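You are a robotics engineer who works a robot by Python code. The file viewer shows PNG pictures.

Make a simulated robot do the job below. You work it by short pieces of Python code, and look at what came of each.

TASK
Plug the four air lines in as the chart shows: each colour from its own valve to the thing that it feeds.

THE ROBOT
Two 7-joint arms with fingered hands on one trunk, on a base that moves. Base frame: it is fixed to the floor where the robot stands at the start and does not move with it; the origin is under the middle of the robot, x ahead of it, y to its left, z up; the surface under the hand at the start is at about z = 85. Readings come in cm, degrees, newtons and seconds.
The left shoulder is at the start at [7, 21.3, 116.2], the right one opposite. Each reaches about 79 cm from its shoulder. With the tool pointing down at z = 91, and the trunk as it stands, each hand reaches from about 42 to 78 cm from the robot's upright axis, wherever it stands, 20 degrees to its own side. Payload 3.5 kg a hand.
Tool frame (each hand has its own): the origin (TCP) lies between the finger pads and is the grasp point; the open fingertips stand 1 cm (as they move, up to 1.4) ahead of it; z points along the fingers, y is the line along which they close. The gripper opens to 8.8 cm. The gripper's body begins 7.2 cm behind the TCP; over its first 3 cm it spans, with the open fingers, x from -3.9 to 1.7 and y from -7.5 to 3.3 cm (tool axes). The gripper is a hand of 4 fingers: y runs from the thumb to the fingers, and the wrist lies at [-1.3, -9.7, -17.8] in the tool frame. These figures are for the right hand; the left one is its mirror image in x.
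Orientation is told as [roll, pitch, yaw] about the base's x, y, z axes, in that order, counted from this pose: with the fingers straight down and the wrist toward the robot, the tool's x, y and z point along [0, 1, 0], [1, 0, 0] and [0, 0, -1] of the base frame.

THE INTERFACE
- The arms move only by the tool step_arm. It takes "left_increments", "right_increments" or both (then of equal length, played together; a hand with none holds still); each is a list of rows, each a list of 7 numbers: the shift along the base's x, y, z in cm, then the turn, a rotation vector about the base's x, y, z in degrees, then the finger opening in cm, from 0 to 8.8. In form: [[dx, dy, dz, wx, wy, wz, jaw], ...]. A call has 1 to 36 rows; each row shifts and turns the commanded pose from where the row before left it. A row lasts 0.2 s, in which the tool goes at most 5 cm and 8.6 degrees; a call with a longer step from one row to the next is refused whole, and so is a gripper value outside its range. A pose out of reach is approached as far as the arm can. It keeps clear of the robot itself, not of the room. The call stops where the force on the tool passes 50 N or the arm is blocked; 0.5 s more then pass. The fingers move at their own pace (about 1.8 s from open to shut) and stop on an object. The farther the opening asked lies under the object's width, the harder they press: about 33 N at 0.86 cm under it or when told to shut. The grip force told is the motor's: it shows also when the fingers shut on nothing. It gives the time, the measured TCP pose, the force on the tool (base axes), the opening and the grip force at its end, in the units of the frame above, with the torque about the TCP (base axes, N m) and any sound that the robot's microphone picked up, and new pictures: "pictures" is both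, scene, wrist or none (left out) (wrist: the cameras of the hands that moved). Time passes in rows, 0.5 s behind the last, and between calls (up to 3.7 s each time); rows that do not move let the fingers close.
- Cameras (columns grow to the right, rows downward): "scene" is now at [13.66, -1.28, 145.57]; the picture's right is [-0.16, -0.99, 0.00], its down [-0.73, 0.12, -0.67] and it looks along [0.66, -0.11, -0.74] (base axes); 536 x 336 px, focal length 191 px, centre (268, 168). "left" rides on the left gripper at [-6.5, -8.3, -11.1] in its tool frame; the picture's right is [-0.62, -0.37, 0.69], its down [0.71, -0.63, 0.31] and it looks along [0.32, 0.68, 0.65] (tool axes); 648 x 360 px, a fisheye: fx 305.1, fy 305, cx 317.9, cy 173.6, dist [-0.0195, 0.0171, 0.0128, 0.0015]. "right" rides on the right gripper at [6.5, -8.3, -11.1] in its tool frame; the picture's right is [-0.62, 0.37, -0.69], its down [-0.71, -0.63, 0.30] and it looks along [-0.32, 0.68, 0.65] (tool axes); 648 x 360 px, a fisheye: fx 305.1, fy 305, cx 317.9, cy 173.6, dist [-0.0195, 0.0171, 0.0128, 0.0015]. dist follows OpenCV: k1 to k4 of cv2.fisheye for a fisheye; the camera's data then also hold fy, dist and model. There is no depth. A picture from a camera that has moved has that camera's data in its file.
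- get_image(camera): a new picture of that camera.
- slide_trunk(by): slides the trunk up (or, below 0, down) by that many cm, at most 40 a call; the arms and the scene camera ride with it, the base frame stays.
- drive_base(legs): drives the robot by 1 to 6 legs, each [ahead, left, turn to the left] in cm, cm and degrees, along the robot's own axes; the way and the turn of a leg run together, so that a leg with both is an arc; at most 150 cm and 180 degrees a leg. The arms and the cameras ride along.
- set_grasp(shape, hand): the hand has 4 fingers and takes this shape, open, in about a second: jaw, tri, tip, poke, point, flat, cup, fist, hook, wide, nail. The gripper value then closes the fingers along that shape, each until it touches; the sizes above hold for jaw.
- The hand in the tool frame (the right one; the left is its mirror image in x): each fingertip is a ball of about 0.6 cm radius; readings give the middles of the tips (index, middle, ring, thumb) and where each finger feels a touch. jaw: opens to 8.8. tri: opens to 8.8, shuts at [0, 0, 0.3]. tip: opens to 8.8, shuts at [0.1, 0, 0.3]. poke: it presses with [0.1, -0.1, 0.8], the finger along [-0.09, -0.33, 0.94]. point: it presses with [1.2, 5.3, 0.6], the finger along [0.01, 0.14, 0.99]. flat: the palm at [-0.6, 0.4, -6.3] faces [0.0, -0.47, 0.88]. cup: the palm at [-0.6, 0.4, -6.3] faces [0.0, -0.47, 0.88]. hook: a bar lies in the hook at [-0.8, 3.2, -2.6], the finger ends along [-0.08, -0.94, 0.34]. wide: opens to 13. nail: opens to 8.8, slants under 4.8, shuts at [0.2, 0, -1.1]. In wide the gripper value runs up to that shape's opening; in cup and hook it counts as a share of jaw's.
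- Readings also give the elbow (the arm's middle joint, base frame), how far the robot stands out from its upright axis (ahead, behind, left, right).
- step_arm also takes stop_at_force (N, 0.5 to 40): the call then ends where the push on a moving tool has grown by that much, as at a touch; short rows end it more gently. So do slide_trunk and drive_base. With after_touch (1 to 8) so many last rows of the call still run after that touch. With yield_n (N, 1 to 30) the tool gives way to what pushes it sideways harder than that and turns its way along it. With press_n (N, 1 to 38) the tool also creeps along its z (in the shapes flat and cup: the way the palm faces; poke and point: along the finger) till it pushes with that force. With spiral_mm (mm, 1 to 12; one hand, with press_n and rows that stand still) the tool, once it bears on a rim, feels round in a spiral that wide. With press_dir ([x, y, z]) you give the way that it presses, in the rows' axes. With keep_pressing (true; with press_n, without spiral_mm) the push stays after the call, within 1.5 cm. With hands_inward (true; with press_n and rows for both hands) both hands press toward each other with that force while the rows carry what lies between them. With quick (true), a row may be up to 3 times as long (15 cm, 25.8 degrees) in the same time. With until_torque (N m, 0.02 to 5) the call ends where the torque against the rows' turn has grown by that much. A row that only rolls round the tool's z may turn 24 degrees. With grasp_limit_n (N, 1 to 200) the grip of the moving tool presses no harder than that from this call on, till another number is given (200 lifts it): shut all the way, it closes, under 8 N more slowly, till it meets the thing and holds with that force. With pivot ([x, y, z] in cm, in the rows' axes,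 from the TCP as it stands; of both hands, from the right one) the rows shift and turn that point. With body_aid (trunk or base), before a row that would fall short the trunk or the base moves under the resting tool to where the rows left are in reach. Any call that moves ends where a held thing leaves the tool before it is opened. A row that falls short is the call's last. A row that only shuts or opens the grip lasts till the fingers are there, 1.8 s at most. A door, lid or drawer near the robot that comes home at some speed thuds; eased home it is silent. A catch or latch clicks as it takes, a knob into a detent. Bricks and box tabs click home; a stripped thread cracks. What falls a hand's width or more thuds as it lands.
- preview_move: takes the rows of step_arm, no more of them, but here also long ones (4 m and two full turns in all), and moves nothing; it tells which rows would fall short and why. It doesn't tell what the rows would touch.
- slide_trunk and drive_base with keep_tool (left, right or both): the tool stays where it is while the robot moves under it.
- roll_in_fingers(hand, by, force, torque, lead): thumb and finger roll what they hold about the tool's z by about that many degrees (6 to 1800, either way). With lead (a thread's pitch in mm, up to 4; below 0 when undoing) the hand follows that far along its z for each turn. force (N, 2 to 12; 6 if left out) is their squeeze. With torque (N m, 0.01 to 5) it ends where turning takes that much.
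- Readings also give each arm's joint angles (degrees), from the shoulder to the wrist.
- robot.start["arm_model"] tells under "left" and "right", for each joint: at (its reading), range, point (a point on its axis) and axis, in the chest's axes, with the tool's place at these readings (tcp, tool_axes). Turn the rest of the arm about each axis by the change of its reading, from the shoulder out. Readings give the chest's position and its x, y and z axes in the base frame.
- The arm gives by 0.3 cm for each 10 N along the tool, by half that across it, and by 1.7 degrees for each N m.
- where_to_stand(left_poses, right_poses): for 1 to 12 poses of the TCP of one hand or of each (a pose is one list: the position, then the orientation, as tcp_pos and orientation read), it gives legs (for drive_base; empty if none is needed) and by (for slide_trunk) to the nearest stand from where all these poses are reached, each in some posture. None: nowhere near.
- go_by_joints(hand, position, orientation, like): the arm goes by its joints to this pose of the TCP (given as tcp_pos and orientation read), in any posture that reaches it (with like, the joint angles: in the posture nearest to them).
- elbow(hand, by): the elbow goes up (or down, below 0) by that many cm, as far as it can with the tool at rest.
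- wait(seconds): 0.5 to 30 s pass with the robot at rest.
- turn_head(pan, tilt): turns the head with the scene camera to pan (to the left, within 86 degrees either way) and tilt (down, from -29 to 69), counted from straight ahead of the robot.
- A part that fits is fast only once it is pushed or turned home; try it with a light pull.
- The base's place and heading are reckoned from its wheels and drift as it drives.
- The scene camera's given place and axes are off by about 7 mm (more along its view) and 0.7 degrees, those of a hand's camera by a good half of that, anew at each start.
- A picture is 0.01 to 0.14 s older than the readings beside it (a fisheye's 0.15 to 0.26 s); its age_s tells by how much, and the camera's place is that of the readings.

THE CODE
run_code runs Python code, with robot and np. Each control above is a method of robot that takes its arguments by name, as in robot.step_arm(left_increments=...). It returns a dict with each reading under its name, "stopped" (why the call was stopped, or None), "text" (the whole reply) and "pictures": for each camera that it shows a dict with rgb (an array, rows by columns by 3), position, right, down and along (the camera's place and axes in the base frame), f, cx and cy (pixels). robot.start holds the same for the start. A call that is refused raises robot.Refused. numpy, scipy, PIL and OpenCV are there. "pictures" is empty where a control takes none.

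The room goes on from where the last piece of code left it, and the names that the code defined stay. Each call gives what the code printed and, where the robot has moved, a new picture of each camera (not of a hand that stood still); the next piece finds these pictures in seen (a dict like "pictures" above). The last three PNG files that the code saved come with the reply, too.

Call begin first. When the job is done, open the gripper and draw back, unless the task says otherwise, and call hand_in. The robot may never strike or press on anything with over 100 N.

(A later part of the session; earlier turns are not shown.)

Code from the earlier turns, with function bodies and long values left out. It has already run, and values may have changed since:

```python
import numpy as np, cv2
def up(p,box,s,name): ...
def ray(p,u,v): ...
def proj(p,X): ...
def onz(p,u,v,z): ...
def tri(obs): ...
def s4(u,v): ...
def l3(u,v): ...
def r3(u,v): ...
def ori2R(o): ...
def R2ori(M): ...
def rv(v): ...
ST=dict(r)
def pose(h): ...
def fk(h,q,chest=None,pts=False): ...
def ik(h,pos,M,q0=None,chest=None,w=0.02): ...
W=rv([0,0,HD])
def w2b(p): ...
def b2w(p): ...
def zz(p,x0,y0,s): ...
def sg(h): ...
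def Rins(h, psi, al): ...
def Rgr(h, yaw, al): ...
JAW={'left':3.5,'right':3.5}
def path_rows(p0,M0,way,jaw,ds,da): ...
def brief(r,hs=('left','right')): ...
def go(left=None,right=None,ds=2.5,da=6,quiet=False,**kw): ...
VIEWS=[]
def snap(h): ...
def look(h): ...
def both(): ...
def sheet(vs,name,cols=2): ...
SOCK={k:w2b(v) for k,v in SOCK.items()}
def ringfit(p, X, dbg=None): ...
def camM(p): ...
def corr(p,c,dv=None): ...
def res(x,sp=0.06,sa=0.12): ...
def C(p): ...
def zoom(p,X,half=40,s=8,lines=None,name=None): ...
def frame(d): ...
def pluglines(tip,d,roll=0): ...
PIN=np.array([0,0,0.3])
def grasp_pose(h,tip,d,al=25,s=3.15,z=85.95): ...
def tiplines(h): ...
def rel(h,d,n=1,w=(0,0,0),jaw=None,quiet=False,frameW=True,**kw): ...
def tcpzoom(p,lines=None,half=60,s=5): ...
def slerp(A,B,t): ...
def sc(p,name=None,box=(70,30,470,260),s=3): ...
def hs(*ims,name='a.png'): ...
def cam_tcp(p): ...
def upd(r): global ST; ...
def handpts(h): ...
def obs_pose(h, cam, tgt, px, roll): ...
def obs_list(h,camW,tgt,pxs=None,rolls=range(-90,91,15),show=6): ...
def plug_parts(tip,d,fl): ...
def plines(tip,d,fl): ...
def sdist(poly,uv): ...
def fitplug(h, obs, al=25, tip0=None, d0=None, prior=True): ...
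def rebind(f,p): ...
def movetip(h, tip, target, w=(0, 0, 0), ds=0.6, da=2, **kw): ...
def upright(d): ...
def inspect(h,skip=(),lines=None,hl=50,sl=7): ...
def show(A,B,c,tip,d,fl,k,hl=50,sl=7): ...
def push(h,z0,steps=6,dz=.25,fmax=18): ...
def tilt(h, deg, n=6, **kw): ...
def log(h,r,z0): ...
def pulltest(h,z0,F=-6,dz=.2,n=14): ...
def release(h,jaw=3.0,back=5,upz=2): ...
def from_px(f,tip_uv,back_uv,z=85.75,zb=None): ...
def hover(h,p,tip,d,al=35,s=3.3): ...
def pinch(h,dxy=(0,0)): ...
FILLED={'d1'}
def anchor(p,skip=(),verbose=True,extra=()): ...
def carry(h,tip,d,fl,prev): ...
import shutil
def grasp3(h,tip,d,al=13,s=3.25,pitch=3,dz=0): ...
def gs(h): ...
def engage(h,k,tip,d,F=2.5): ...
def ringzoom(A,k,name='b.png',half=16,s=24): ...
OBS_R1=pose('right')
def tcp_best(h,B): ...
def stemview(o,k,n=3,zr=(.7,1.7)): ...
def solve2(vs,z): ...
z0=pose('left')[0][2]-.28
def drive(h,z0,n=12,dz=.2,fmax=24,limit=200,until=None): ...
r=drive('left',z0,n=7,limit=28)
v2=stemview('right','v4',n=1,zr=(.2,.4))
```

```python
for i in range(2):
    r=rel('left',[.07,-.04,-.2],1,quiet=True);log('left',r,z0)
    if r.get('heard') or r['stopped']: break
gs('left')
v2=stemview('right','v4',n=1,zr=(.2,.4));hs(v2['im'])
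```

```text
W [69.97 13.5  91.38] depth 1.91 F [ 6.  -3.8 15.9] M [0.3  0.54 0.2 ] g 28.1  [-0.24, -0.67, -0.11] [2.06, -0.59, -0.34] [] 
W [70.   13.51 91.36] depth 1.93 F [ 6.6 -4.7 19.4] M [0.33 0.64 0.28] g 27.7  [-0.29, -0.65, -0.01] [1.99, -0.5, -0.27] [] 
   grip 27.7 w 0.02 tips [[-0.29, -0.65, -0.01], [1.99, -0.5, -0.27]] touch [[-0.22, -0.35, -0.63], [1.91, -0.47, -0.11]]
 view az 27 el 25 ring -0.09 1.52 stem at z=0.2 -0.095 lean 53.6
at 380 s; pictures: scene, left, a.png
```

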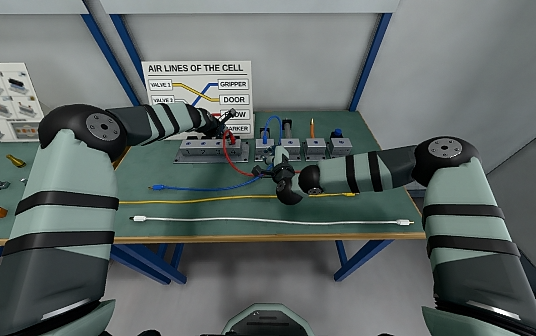

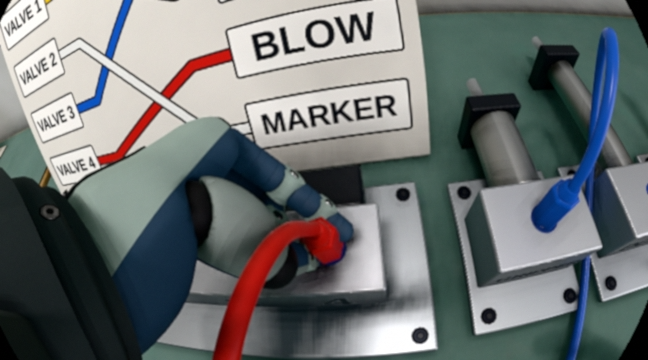

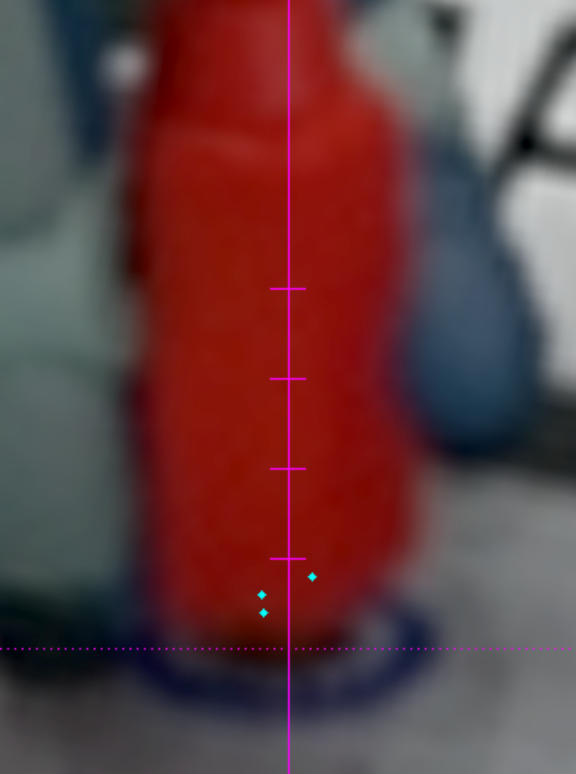

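```python
for i in range(3):
    r=rel('left',[0,0,.3],1,quiet=True,grasp_limit_n=[20,14,8][i]);log('left',r,z0)
r=rel('left',[0,0,0],3,quiet=True,grasp_limit_n=4);log('left',r,z0)
r=rel('left',[0,0,0],4,quiet=True,jaw=3.4);log('left',r,z0);gs('left')
v2=stemview('right','v4',n=1,zr=(.2,.4));hs(v2['im'])
```

```text
W [70.   13.52 91.39] depth 1.9 F [ 4.1 -3.3 14.7] M [0.28 0.49 0.15] g 21.2  [-0.29, -0.65, -0.01] [1.99, -0.5, -0.27] [] 
W [70.03 13.6  91.67] depth 1.62 F [ 5.1 -3.  12. ] M [0.22 0.34 0.09] g 14.9  [-0.24, -0.33, 0.08] [1.99, -0.61, -0.21] [] 
W [69.96 13.69 91.52] depth 1.77 F [ 4.2 -3.3  9.2] M [0.14 0.27 0.03] g 8.7  [-0.3, -0.3, 0.21] [1.98, -0.64, -0.08] [] 
W [69.91 13.95 91.57] depth 1.72 F [2.4 0.3 8.6] M [ 0.15  0.14 -0.04] g 3.8  [-0.21, 0.09, 0.26] [1.65, -0.93, 0.05] [] 
W [69.92 14.   91.62] depth 1.67 F [-0.4 -0.7  0. ] M [ 0.   -0.02  0.  ] g 0.0  [-0.01, 2.29, 0.33] [0.0, -2.41, 0.23] [] 
   grip 0.0 w 3.57 tips [[-0.01, 2.29, 0.33], [0.0, -2.41, 0.23]] touch []
 view az 26 el 25 ring -0.023 1.4 stem at z=0.2 0.163 lean -76.3
at 385 s; pictures: scene, left, a.png
```

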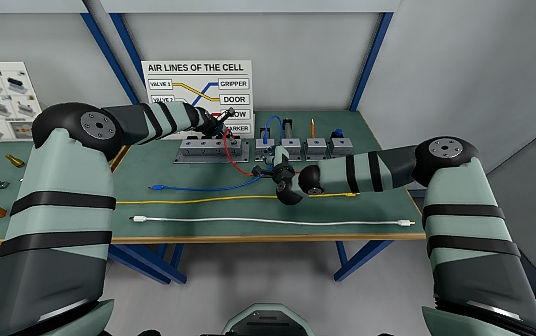

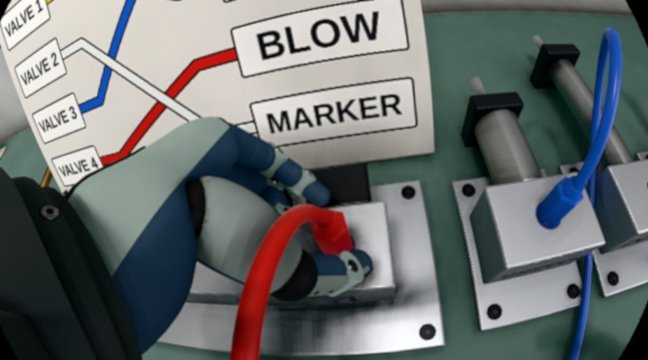

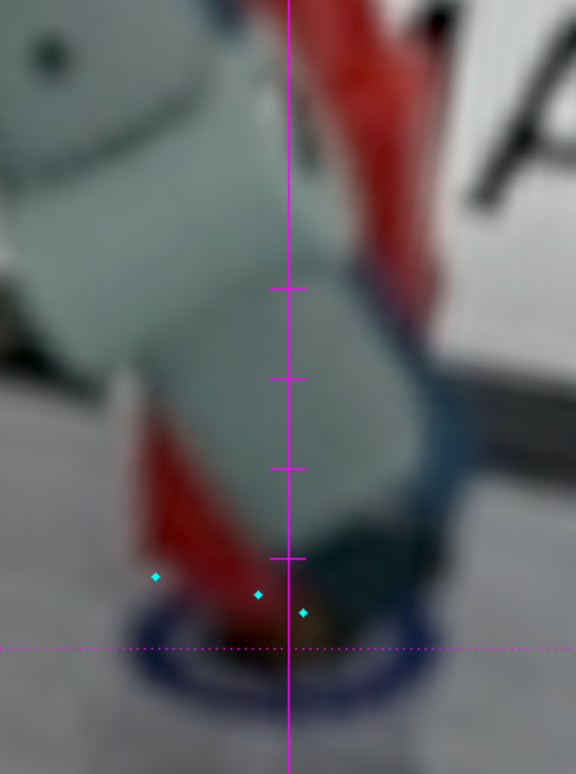

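```python
Mp=Rins('left',70,28)
tgt=SOCK['v4']+[0,0,2.55]-Mp@[0,-.1,.25]
r=go(left=[(pose('left')[0]+[0,0,1],pose('left')[1]),(tgt,Mp)],ds=.6,da=3,stop_at_force=3)
A,B,f1,f2,c=inspect('left',skip=('v4',),hl=35,sl=10)
tb,Mb=tcp_best('left',B);print('pinch offset',(tb+Mb@[0,-.1,.25]-SOCK['v4'])@W,(pose('left')[0]+Mb@[0,-.1,.25]-SOCK['v4'])@W);gs('left')
```

```text
left W [69.13 14.14 92.06] ori [-62.1, -0.4, 10.4] F [0.1, 0.1, -0.5] M [0.01, 0.03, -0.02] w 3.57 g 0.1
anchor right [] corr [0. 0. 0. 0. 0. 0.]
anchor left [('d2', [-0.0, -0.5], 0.53), ('d3', [-0.4, -0.4], 0.36)] corr [-0.03  0.02 -0.02 -0.03  0.01 -0.05]
pinch offset [-0.21 -0.13  1.93] [-0.16 -0.02  1.96]
   grip 0.1 w 3.57 tips [[-0.01, 2.29, 0.33], [0.0, -2.41, 0.23]] touch []
at 389 s; pictures: scene, left, a.png
```

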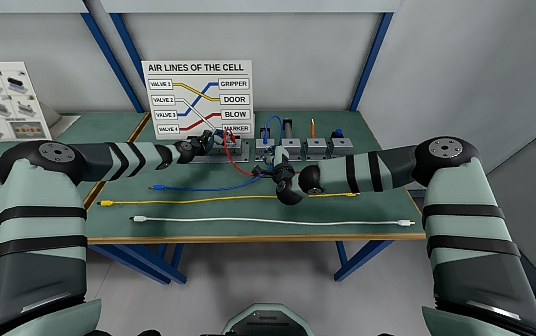

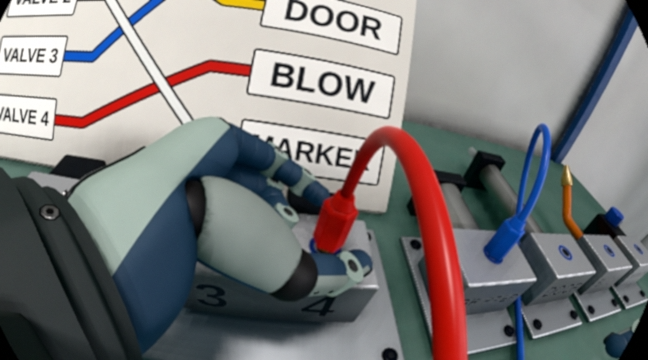

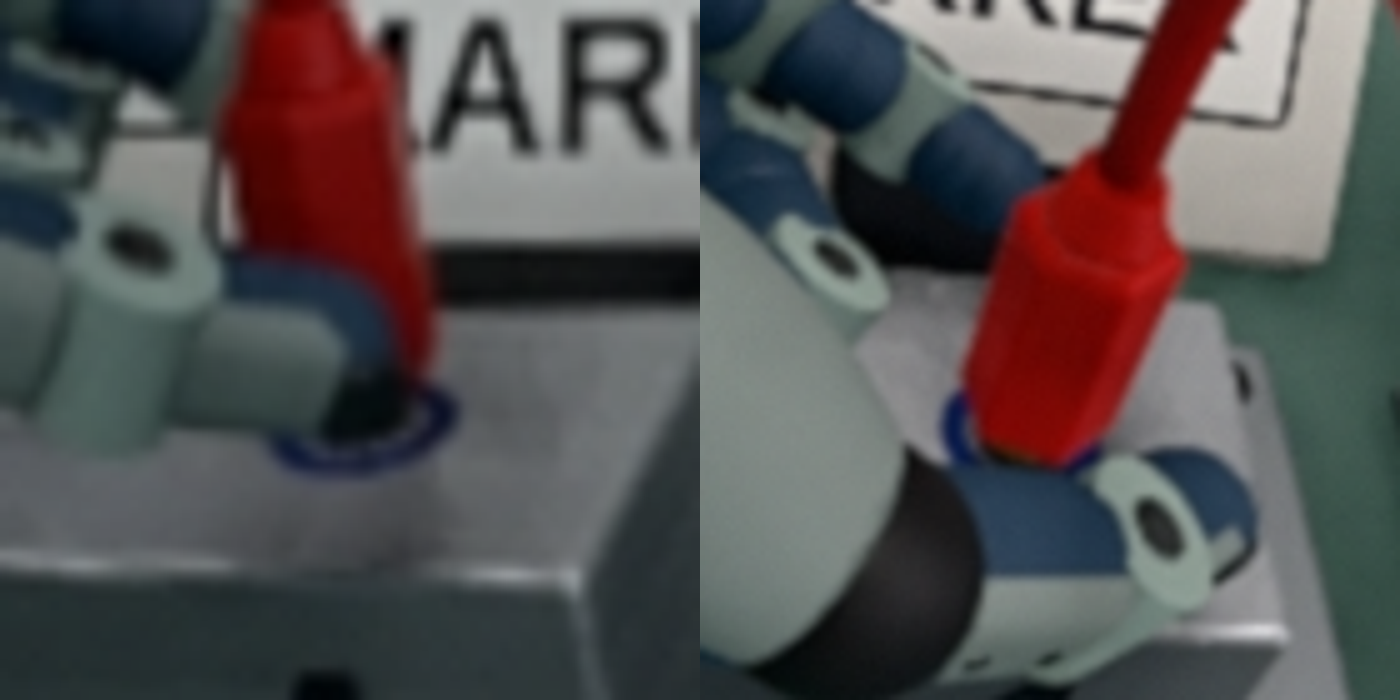

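```python
def azv(a): return W@np.array([np.cos(np.radians(a)),np.sin(np.radians(a)),0])
ims=[]
for az in (155,165,175):
    ims.append(zoom(B,SOCK['v4']+[0,0,2],40,6,plines(SOCK['v4']+[0,0,-1.15],np.array([0,0,-1.]),azv(az)))[0])
hs(*ims)
for psi in (100,105): print(ik('left',tgt,Rins('left',psi,28)))
```

```text
(array([ 87.39,  28.25,  61.21,  38.19, -12.2 , -48.17,  -9.57]), np.float64(0.001176432066044841))
(array([ 83.13,  20.26,  70.74,  19.83,  -0.43, -62.98, -21.53]), np.float64(0.014043473492162317))
at 389 s; pictures: a.png
```

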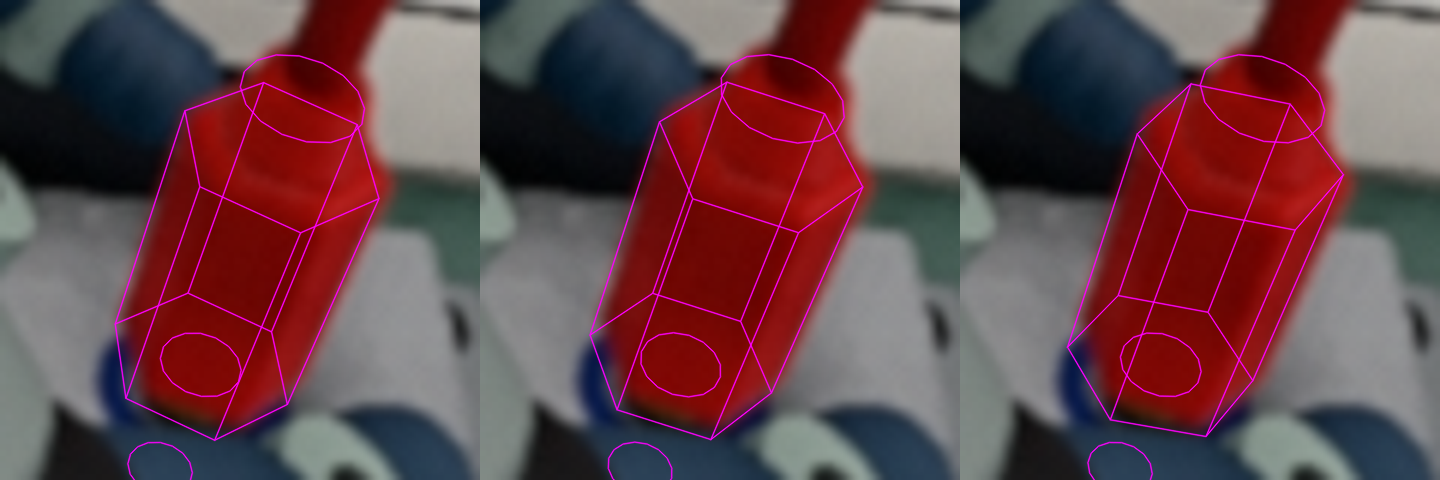

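```python
Mp=Rins('left',52,28)
tgt=SOCK['v4']+W@[.03,-.05,2.6]-Mp@[0,-.1,.25]
r=go(left=(tgt,Mp),ds=.6,da=3,stop_at_force=3)
A,B,f1,f2,c=inspect('left',skip=('v4',),hl=35,sl=10)
tb,Mb=tcp_best('left',B);print('pinch offset',(tb+Mb@[0,-.1,.25]-SOCK['v4'])@W,(pose('left')[0]+Mb@[0,-.1,.25]-SOCK['v4'])@W);gs('left')
```

```text
left W [69.28 13.87 92.68] ori [-62.3, 0.2, 28.8] F [-0.4, 0.7, 1.3] M [0.02, 0.04, 0.03] w 3.57 g 0.1
anchor right [] corr [0. 0. 0. 0. 0. 0.]
anchor left [('v1', [1.1, -0.7], 0.63), ('d2', [1.0, -1.0], 0.59)] corr [-0.05  0.06 -0.06  0.06 -0.    0.03]
pinch offset [ 0.07 -0.24  2.58] [ 0.07 -0.12  2.49]
   grip 0.2 w 3.57 tips [[-0.01, 2.29, 0.33], [0.0, -2.41, 0.23]] touch []
at 392 s; pictures: scene, left, a.png
```

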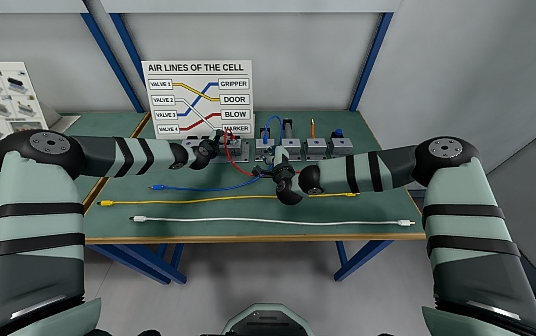

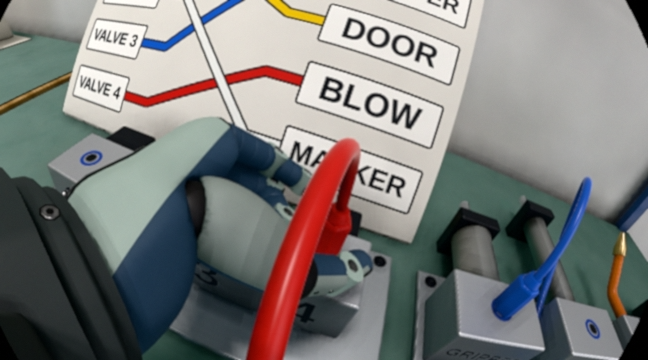

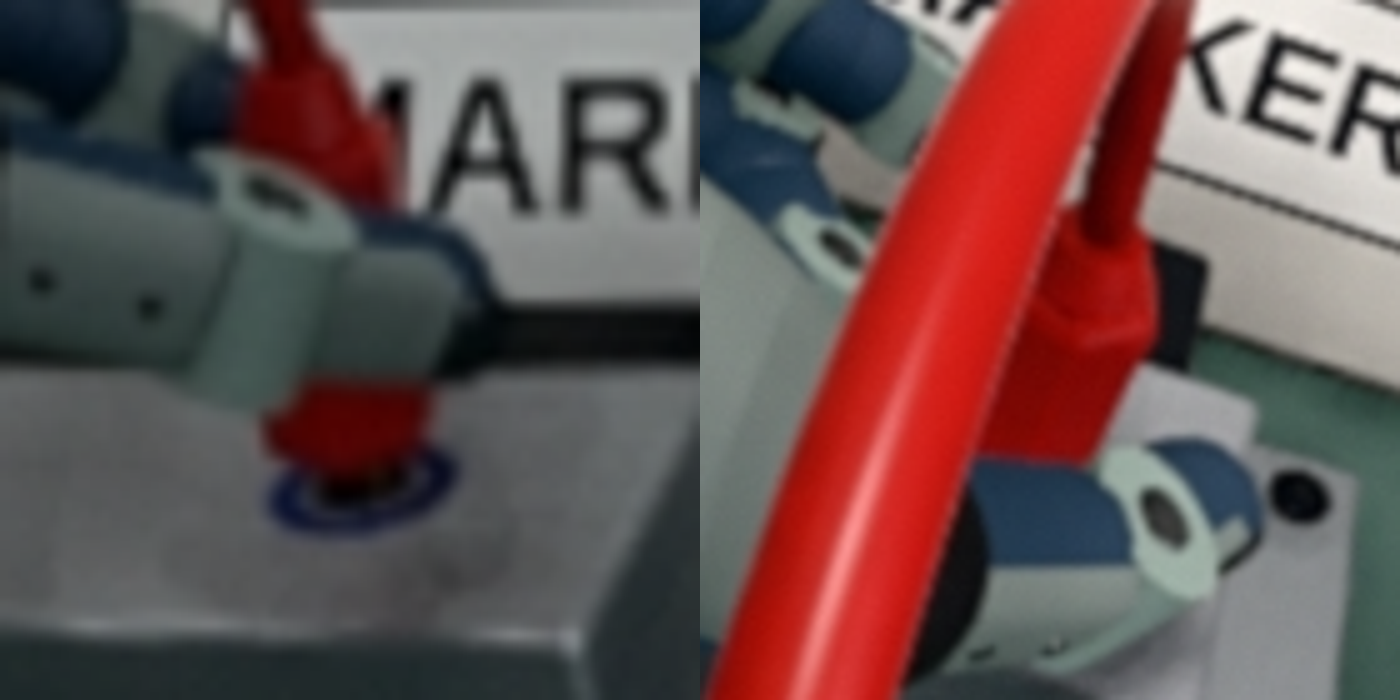

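```python
r=rel('left',[-.03,.12,0],1,quiet=True)
r=rel('left',[0,0,0],3,quiet=True,jaw=0.0,grasp_limit_n=18);gs('left');log('left',r,z0)
z0=pose('left')[0][2]+1.08
tc=r.get('left_touch')
if tc and tc[0] and tc[3] and abs(tc[0][2]-tc[3][2])<.35:
    r=drive('left',z0,n=3,dz=.25,limit=26)
    if not r.get('heard'): r=drive('left',z0,n=6,dz=.2,limit=200)
gs('left')
v2=stemview('right','v4',n=1,zr=(.2,.4));hs(v2['im'])
```

```text
grip 17.7 w 0.99 tips [[-0.05, 0.92, 0.36], [0.01, -1.34, 0.22]] touch [[-0.1, 0.54, 0.26], [0.01, -0.88, 0.12]]
W [69.23 14.07 92.54] depth 0.75 F [ 0.5 -0.   0.5] M [ 0.01 -0.03  0.02] g 17.7  [-0.05, 0.92, 0.36] [0.01, -1.34, 0.22] [] 
W [69.25 14.18 92.47] depth 1.15 F [0.7 0.9 3.4] M [-0.01 -0.03  0.04] g 26.1  [-0.05, 0.92, 0.36] [0.03, -1.27, 0.28] [] 
W [69.28 14.2  92.44] depth 1.18 F [-0.7 -0.3  5.7] M [ 0.   -0.03  0.04] g 26.1  [-0.05, 0.92, 0.36] [-0.06, -1.19, 0.13] [] 
W [69.23 14.17 92.36] depth 1.26 F [-0.9  0.3  8.2] M [-0.07  0.03 -0.02] g 25.8  [-0.05, 0.92, 0.36] [-0.06, -1.19, 0.13] [] 
W [69.28 14.09 92.48] depth 1.14 F [-0.  -0.3 10.6] M [-0.01 -0.05  0.  ] g 32.8  [-0.05, 0.92, 0.36] [-0.16, -1.09, 0.16] [] 
W [69.29 14.09 92.44] depth 1.18 F [-2.1  0.8 13.4] M [-0.02 -0.   -0.02] g 32.8  [-0.05, 0.92, 0.36] [-0.16, -1.09, 0.16] [] 
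W [69.36 14.1  92.27] depth 1.35 F [-2.4  1.1 14.8] M [-0.   -0.04  0.  ] g 33.2  [-0.05, 0.92, 0.36] [-0.16, -1.09, 0.16] [] 
W [69.32 14.02 91.86] depth 1.76 F [ 0.3  0.6 12.5] M [ 0.01 -0.07  0.01] g 33.1 snap [-0.05, 0.92, 0.36] [-0.22, -1.18, 0.1] [] 
   grip 33.1 w 0.82 tips [[-0.05, 0.92, 0.36], [-0.22, -1.18, 0.1]] touch [[-0.13, 0.74, 0.31], [-0.29, -0.83, 0.11]]
 view az 26 el 26 ring -0.096 1.36 stem at z=0.2 -0.036 lean 22.1
at 398 s; pictures: scene, left, a.png
```

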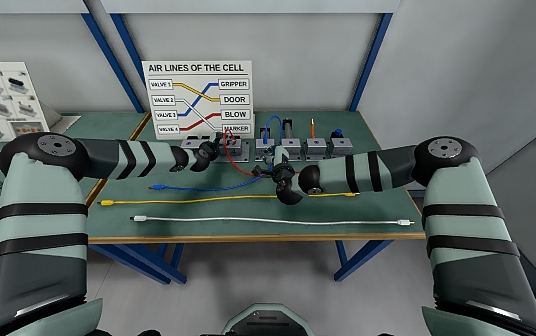

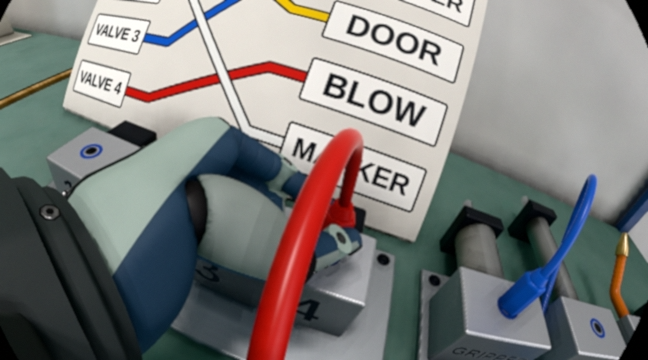

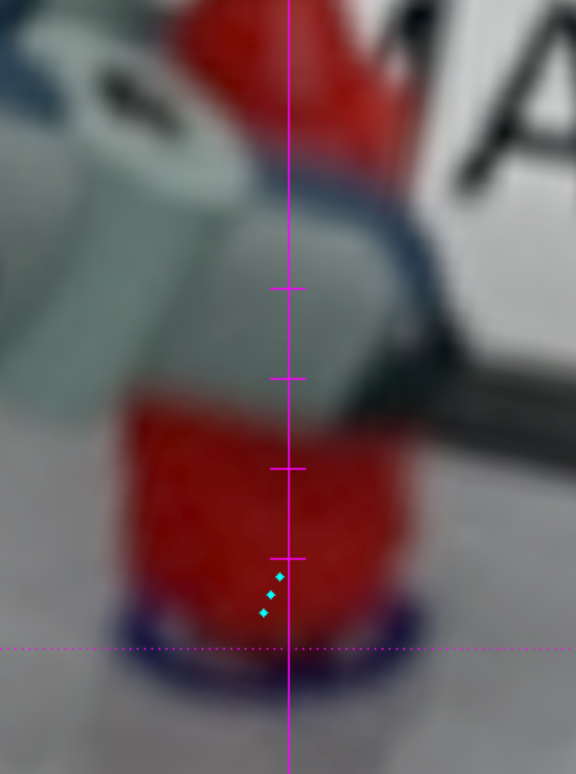

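```python
r=drive('left',z0,n=2,dz=.2,fmax=16)
def pulltest(h,z0,F=-5.5):
    r=rel(h,[0,0,ST[h+'_force'][2]*.06],3,quiet=True);log(h,r,z0)
    for i in range(8):
        r=rel(h,[0,0,.2],1,quiet=True);log(h,r,z0)
        if r[h+'_force'][2]<F or r['stopped']: break
    return r
r=pulltest('left',z0)
v2=stemview('right','v4',n=1,zr=(.2,.4));hs(v2['im'],name='b.png')
FILLED.add('v4')
r=rel('left',[0,0,ST['left_force'][2]*.05],2,quiet=True)
r=rel('left',[0,0,0],2,jaw=3.4,quiet=True);gs('left')
M70=Rins('left',75,30)
r=go(left=[(SOCK['v4']+[0,0,2.6]-M70@PIN,M70),(SOCK['v4']+[0,0,3]-M70[:,2]*8,M70)],ds=1,da=4,stop_at_force=4)
r=go(left=(w2b([56,36,101]),Rgr('left',0,5)),stop_at_force=5)
p=anchor(look('left'));s1=snap('scene');sc(s1,'a.png')
```

```text
W [69.3  14.03 91.83] depth 1.79 F [-0.3  0.5 14.3] M [-0.03 -0.07 -0.04] g 32.9  [-0.05, 0.92, 0.36] [-0.22, -1.18, 0.1] [] 
W [69.31 14.03 91.81] depth 1.81 F [-0.4  0.  16.3] M [ 0.01 -0.08  0.  ] g 33.1  [-0.05, 0.92, 0.36] [-0.22, -1.18, 0.1] [] 
W [69.17 14.18 92.01] depth 1.61 F [-0.3 -0.1  7.3] M [-0.01  0.02  0.08] g 33.0  [-0.05, 0.92, 0.36] [-0.11, -1.09, 0.11] [] 
W [69.12 14.16 92.06] depth 1.56 F [ 0.1 -0.6  3.8] M [-0.02  0.01  0.01] g 32.8  [-0.16, 0.97, 0.26] [0.01, -1.1, 0.1] [] 
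W [69.19 14.03 92.18] depth 1.44 F [-0.4 -0.8  2.4] M [-0.    0.01  0.07] g 32.7  [-0.16, 0.97, 0.26] [0.01, -1.1, 0.1] [] 
W [69.19 14.07 92.14] depth 1.48 F [ 0.2 -2.   0.4] M [-0.04  0.02  0.07] g 33.0  [-0.16, 0.97, 0.26] [0.02, -1.09, 0.11] [] 
W [69.18 14.09 92.19] depth 1.43 F [ 0.7 -2.8  0.4] M [-0.01  0.05  0.04] g 32.1  [-0.16, 0.97, 0.26] [0.02, -1.09, 0.11] [] 
W [69.02 14.05 92.27] depth 1.35 F [ 0.2 -3.1  1.3] M [-0.03  0.02  0.03] g 33.4  [-0.16, 0.97, 0.26] [0.15, -1.1, 0.07] [] 
W [69.09 14.07 92.15] depth 1.47 F [-0.  -3.5 -2.4] M [-0.06  0.07  0.  ] g 33.3  [-0.16, 0.97, 0.26] [0.15, -1.1, 0.07] [] 
W [69.09 14.17 92.3 ] depth 1.32 F [ 0.8 -4.1 -6.5] M [-0.05  0.09 -0.02] g 33.1  [-0.16, 0.97, 0.26] [0.15, -1.1, 0.07] [] 
code77:14: RuntimeWarning: invalid value encountered in scalar divide
  cl=(w*us)[us<0].sum()/w[us<0].sum();cr=(w*us)[us>0].sum()/w[us>0].sum()
 view az 26 el 26 ring nan nan stem at z=0.2 nan lean 55.9
   grip 0.0 w 3.5 tips [[-0.02, 2.35, 0.31], [0.07, -2.45, 0.14]] touch []
  left W [67.41 20.49 97.  ] ori [-60.1, -0.1, 5.3] F [-0.5, -0.2, 0.4] M [0.02, -0.02, 0.01] w 3.5 g 0.1
  left W [ 56.04  36.15 101.04] ori [5.4, -0.2, -9.6] F [-0.1, 0.2, 0.8] M [-0.02, 0.01, 0.0] w 3.5 g 0.0
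anchor left [('v1', [0.1, -0.5], 0.59), ('v2', [0.1, -0.5], 0.61), ('v3', [0.2, -0.4], 0.58)] corr [-0.    0.03 -0.01  0.01  0.01  0.03]
at 420 s; pictures: scene, left, b.png, a.png
```

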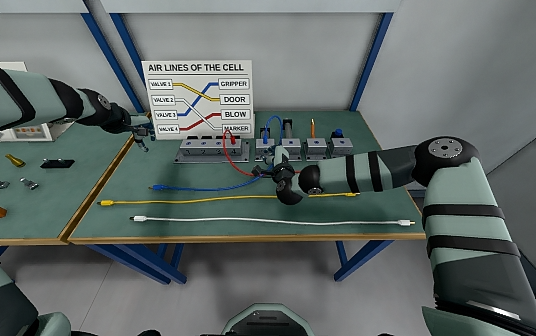

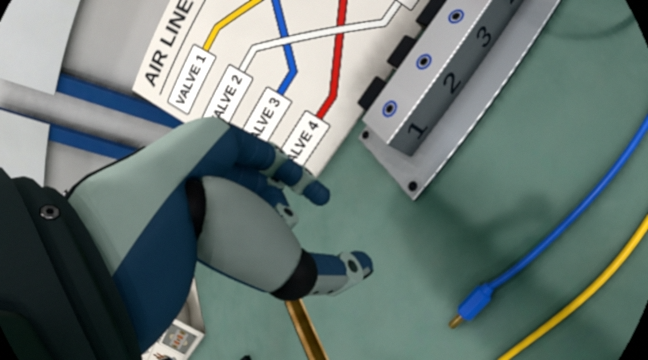

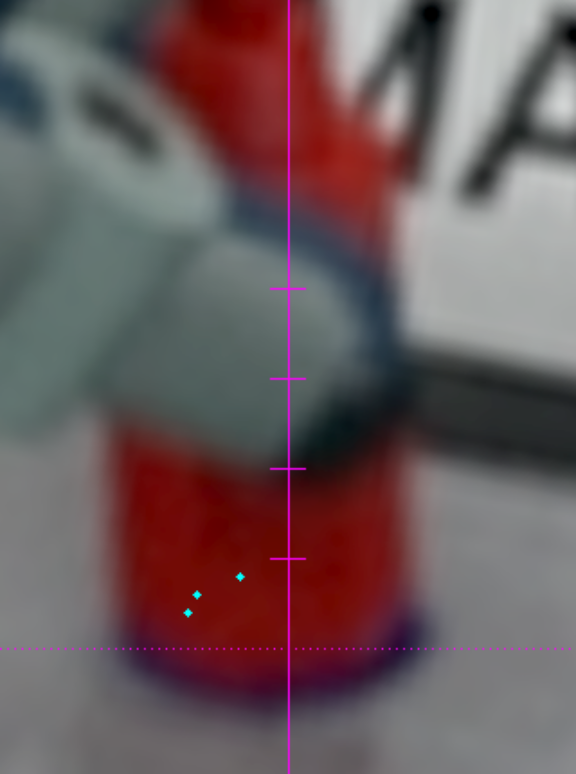

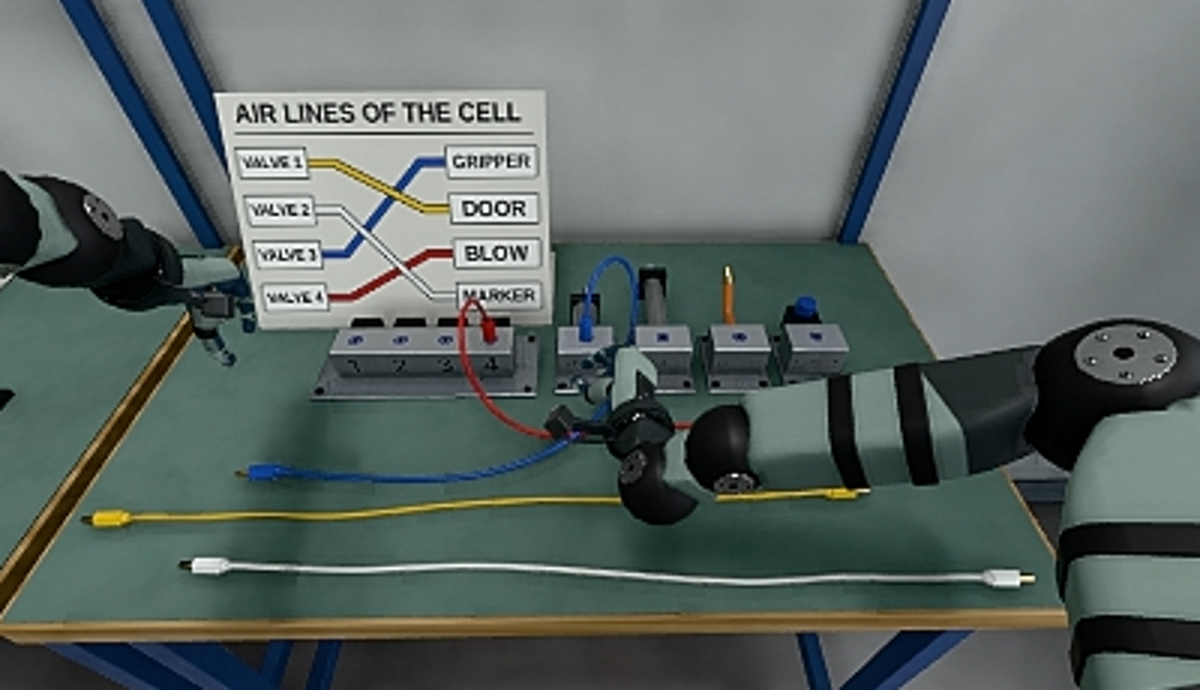

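```python
r=go(left=(w2b([51,40,99]),Rgr('left',0,8)),right=[(w2b([58,-6,97]),OBS_R1[1]),(w2b([56,-12,100]),OBS_R1[1])],stop_at_force=5)
p=anchor(look('left'))
im,f1=zoom(p,w2b([51,38,85.7]),50,8,None,'a.png')
```

```text
left W [51.12 39.71 99.07] ori [7.9, 0.1, -9.2] F [-0.8, -0.3, 0.4] M [0.04, 0.02, -0.03] w 3.5 g 0.1
  right W [ 55.99 -12.18 100.16] ori [57.3, -19.4, -27.8] F [-0.9, 0.6, 0.8] M [0.0, 0.03, -0.02] w 0.99 g 0.0
anchor left [('v1', [0.1, 0.3], 0.52)] corr [ 0.01 -0.02  0.01 -0.01 -0.01 -0.01]
at 428 s; pictures: scene, right, left, a.png
```

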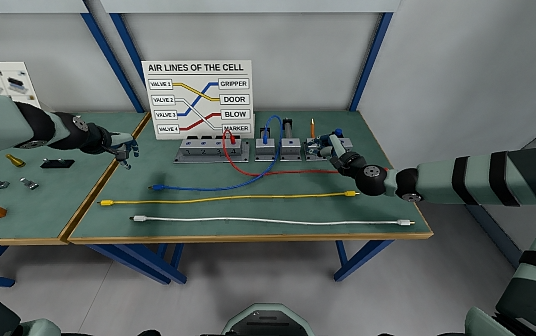

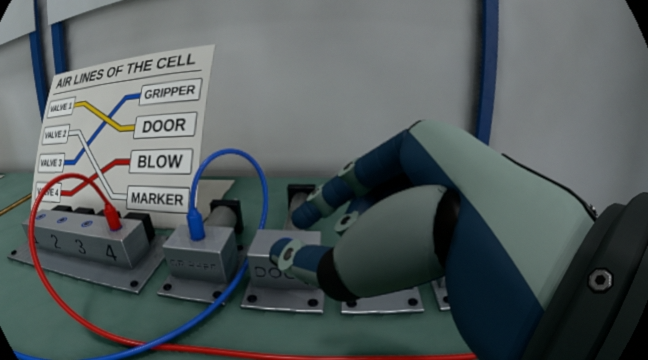

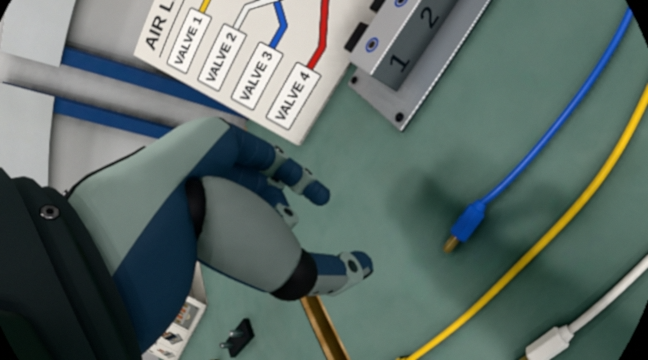

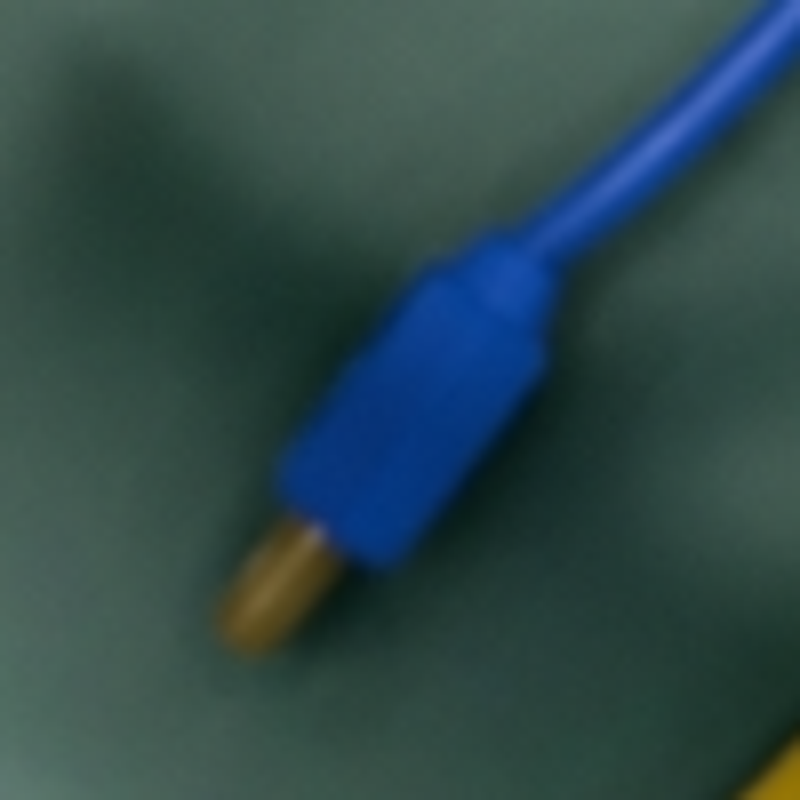

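```python
def pinch(h,dxy=(0,0),limit=22):
    r=rel(h,[dxy[0],dxy[1],-1.9],4,stop_at_force=4,quiet=True)
    if r['stopped']: brief(r,[h]);return r
    r=rel(h,[0,0,-1.1],11,stop_at_force=2.5)
    if r[h+'_tcp_pos'][2]>86.35: print('stopped high'); return r
    r=rel(h,[0,0,0],3,press_n=3,press_dir=[0,0,-1])
    r=rel(h,[0,0,0],5,jaw=0.0,grasp_limit_n=limit,press_n=3,press_dir=[0,0,-1],quiet=True);gs(h)
    p1=look(h)
    r=rel(h,[0,0,2],5,quiet=True);gs(h)
    p2=look(h);gs(h)
    hs(tcpzoom(p1)[0],tcpzoom(p2)[0]); return r
JAW['left']=3.0
tipP,dP=from_px(f1,(246,635),(532,258))
gp,gM=hover('left',p,tipP,dP,al=35,s=3.3);shutil.copy('a.png','b.png')
e=(gp-.5*(pose('left')[0]+cam_tcp(VIEWS[-1])[0]))@W;print(e)
r=pinch('left',(e[0]+.05,e[1]))
```

```text
tip [50.48 40.89 85.75] dir [-0.12  0.99  0.  ] len 4.88
grasp [50.9  37.44 85.97] 6.9
  left W [51.06 37.54 88.33] ori [34.7, 0.4, -2.8] F [-0.1, 0.1, -0.2] M [0.02, 0.01, -0.01] w 2.8 g 0.0
[135.7, -1.7, -7.2, 115.1, 25.2, 16.6, -8.0]
[-0.06 -0.05 -2.35]
  left W [50.98 37.39 85.85] ori [34.7, 0.4, -2.7] F [0.4, 0.4, 1.1] M [0.03, 0.05, 0.01] w 3.27 g 0.1
  STOPPED stopped in row 8 (left hand): the force on the tool changed by as much as was asked; the commanded pose now lies on the row's line, as far along as the tool got
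   left_touch [[-0.31, 2.16, 1.08], None, None, [-0.35, -2.33, 1.01]]
  left W [50.78 37.28 85.94] ori [34.9, 0.3, -2.7] F [-1.3, -0.7, 4.2] M [0.03, 0.01, 0.05] w 2.9 g 0.0
   left_touch [[-0.19, 2.21, 0.97], None, None, [-0.33, -2.46, 1.05]]
   grip 22.4 w 0.65 tips [[-0.02, 1.05, 0.37], [-0.01, -1.11, 0.21]] touch [[-0.02, 0.92, 0.47], [-0.08, -0.83, 0.31]]
   grip 10.2 w 0.59 tips [[-0.13, 0.99, 0.38], [-0.13, -1.2, 0.32]] touch [[-0.01, 0.7, 0.44], [-0.05, -0.82, 0.4]]
   grip 9.5 w 0.59 tips [[-0.13, 0.99, 0.38], [-0.13, -1.2, 0.32]] touch [[0.06, 0.7, 0.46], [-0.08, -0.8, 0.4]]
at 442 s; pictures: scene, left, b.png, a.png
```

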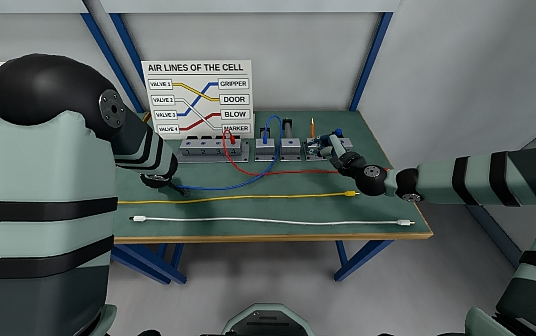

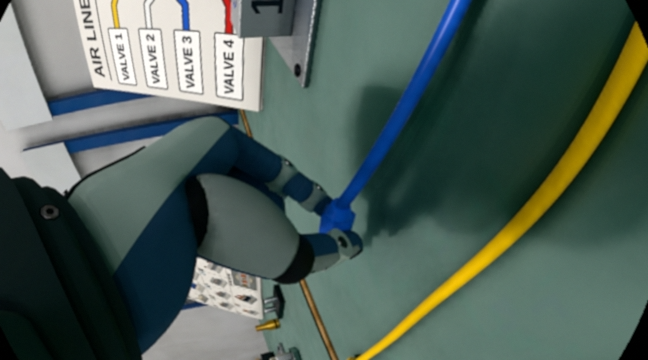

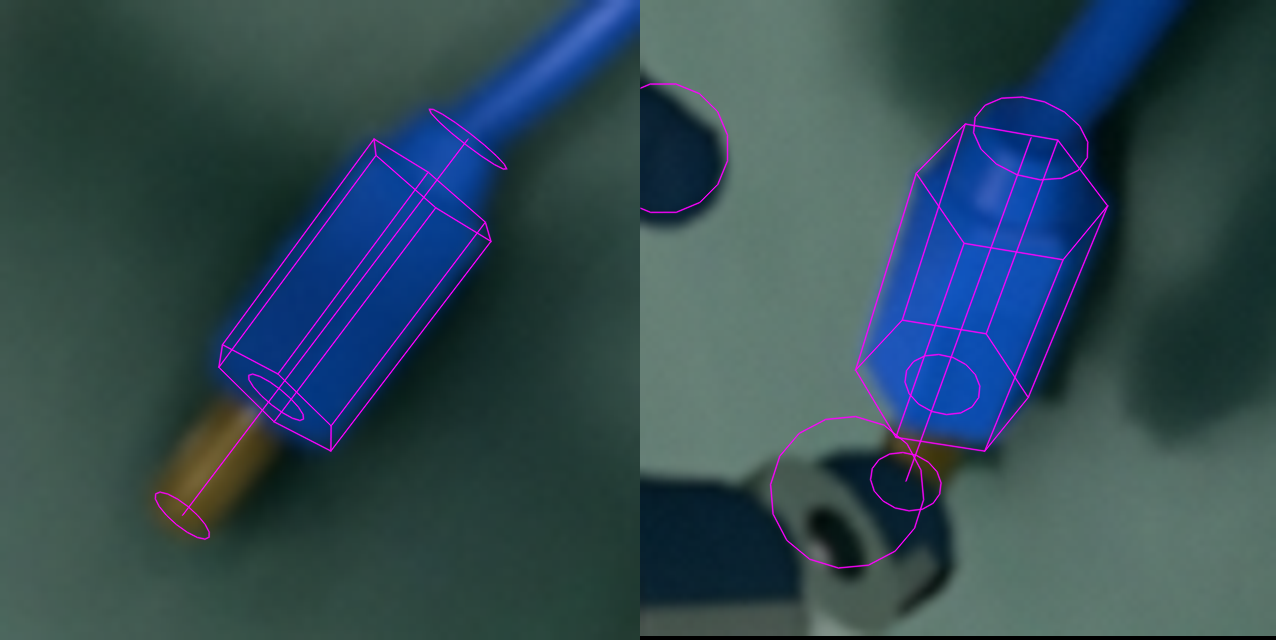

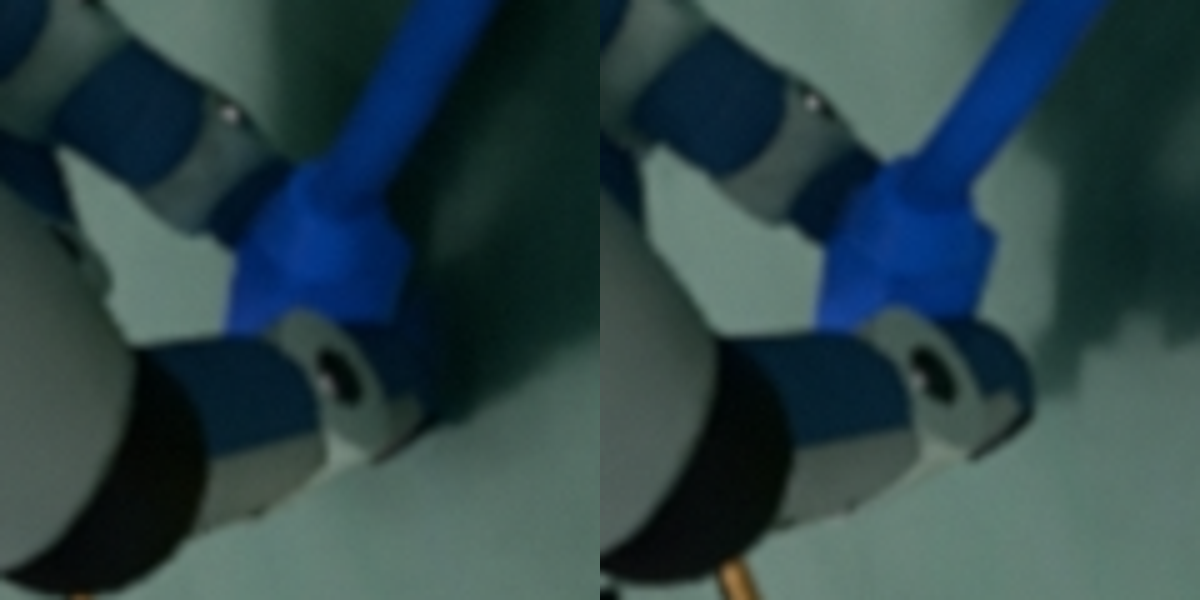

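```python
MiL=Rins('left',70,28);ims=[]
for t,pp in [(.25,[51.5,35.5,90]),(.5,[53,32.5,91.5]),(.75,[55,29,93]),(1,[59,25,95.5])]:
    r=go(left=(w2b(pp),slerp(gM,MiL,t)),ds=1,da=3.5,stop_at_force=6,quiet=True);gs('left')
    ims.append(tcpzoom(snap('left'),half=55,s=3)[0])
    if r['stopped']: print(r['stopped']);break
hs(*ims,name='b.png')
s1=snap('scene');sc(s1,'a.png')
```

```text
grip 9.7 w 0.52 tips [[-0.04, 1.1, 0.32], [-0.05, -1.07, 0.33]] touch [[0.04, 0.76, 0.47], [-0.15, -0.71, 0.25]]
   grip 10.0 w 0.52 tips [[-0.04, 1.1, 0.32], [-0.05, -1.07, 0.33]] touch [[-0.08, 0.78, 0.4], [-0.18, -0.71, 0.29]]
   grip 9.8 w 0.6 tips [[-0.32, 1.1, 0.35], [0.07, -1.09, 0.24]] touch [[-0.2, 0.75, 0.37], [-0.05, -0.84, 0.32]]
   grip 9.8 w 0.6 tips [[-0.32, 1.1, 0.35], [0.07, -1.09, 0.24]] touch [[-0.15, 0.75, 0.4], [0.0, -0.78, 0.25]]
at 451 s; pictures: scene, left, b.png, a.png
```

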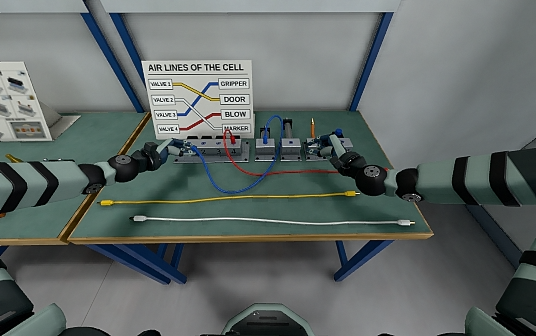

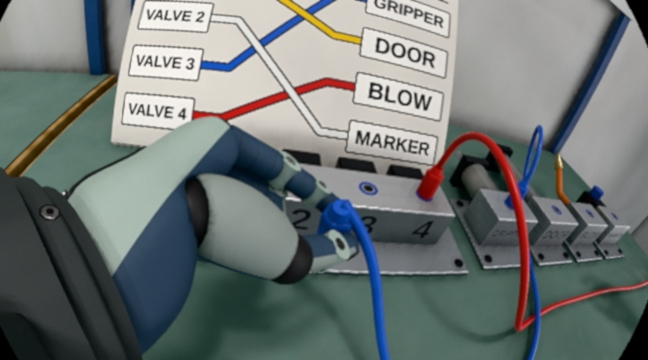

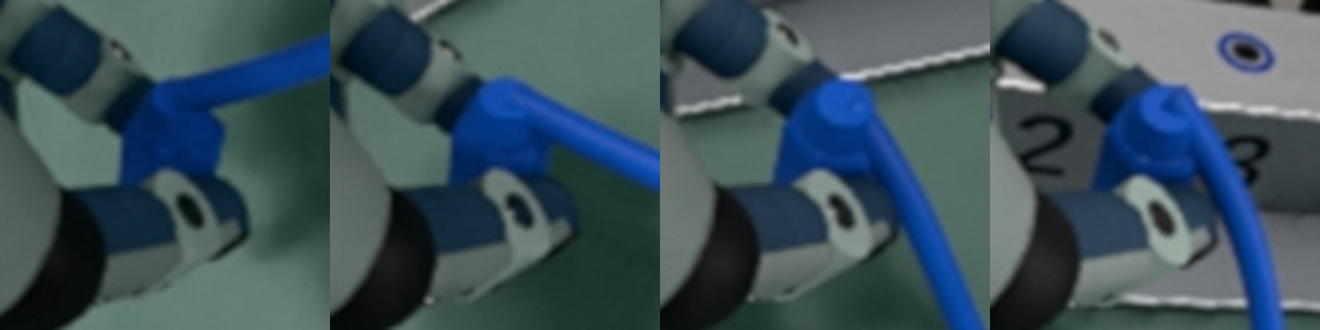

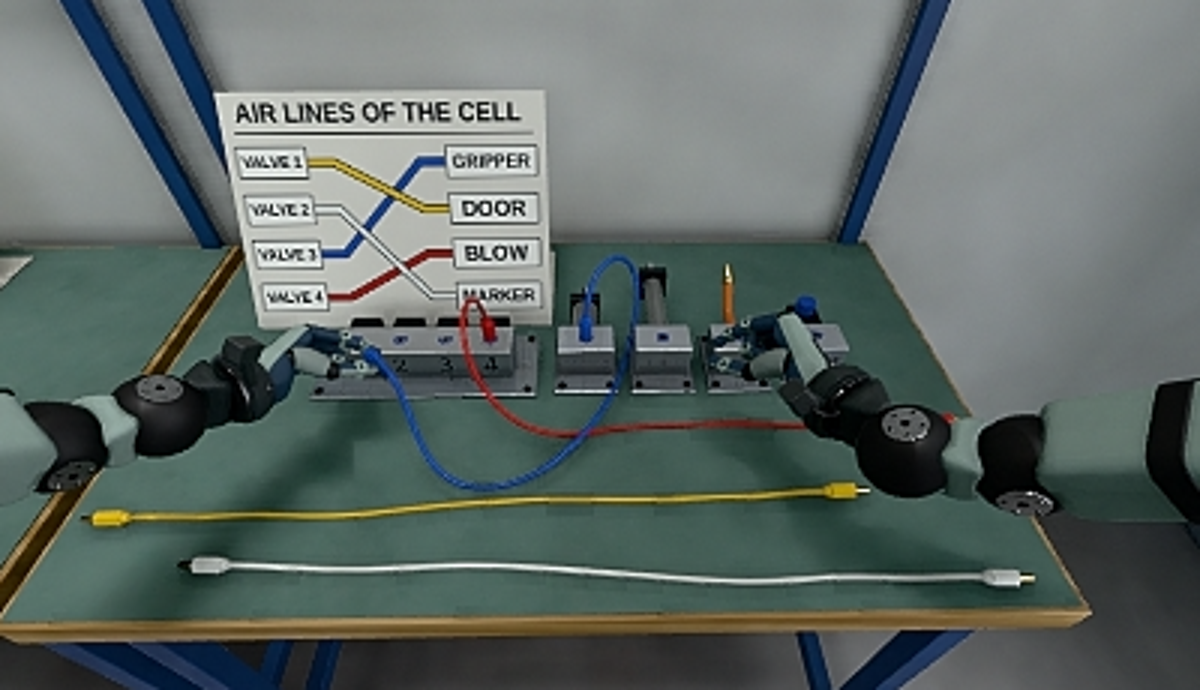

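```python
MiL=Rins('left',70,33)
OA=obs_pose('right',w2b([47,5,102]),SOCK['v3']+[0,0,2],(150,190),10)
OB=obs_pose('right',w2b([53,-9,104]),SOCK['v3']+[0,0,2],(160,190),10)
for o in (OA,OB): print(b2w(o[0]),b2w(o[0]+handpts('right')@o[1].T)[:,2].min(),ik('right',*o))
r=go(left=[(w2b([64,21.5,96]),MiL),(SOCK['v3']+[0,0,4.9]-MiL@PIN,MiL)],ds=1,stop_at_force=6,quiet=True);gs('left')
r=go(right=OA,stop_at_force=5)
A,B,f1,f2,c=inspect('left',hl=35,sl=10)
sheet([A,B],'b.png')
```

```text
[60.24  5.46 94.19] 93.07038250675487 (array([ 91.83,  22.92,  66.56, 102.48,  -5.96,  58.  , -26.52]), np.float64(0.00017883408989106034))
[64.37 -2.06 96.31] 95.1194371613014 (array([ 98.14,  33.92,  56.06,  83.02, -17.86,  -1.  , -28.18]), np.float64(1.796077756905033e-05))
   grip 10.2 w 0.6 tips [[-0.32, 1.1, 0.35], [0.07, -1.09, 0.24]] touch [[-0.12, 0.83, 0.42], [0.02, -0.82, 0.31]]
  right W [60.23  5.55 94.28] ori [55.3, -22.0, -31.8] F [0.9, 0.3, 0.0] M [0.01, -0.02, 0.02] w 0.99 g 0.1
   left_touch [[-0.2, 0.8, 0.42], None, None, [0.04, -0.81, 0.33]]
anchor right [('v1', [-0.8, -0.5], 0.35)] corr [ 0.02 -0.04 -0.04 -0.05  0.02 -0.05]
anchor left [('d2', [-0.5, 0.3], 0.51), ('d3', [-0.6, 0.2], 0.39)] corr [-0.   -0.01  0.03 -0.06  0.01 -0.03]
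at 466 s; pictures: scene, right, left, a.png, b.png
```

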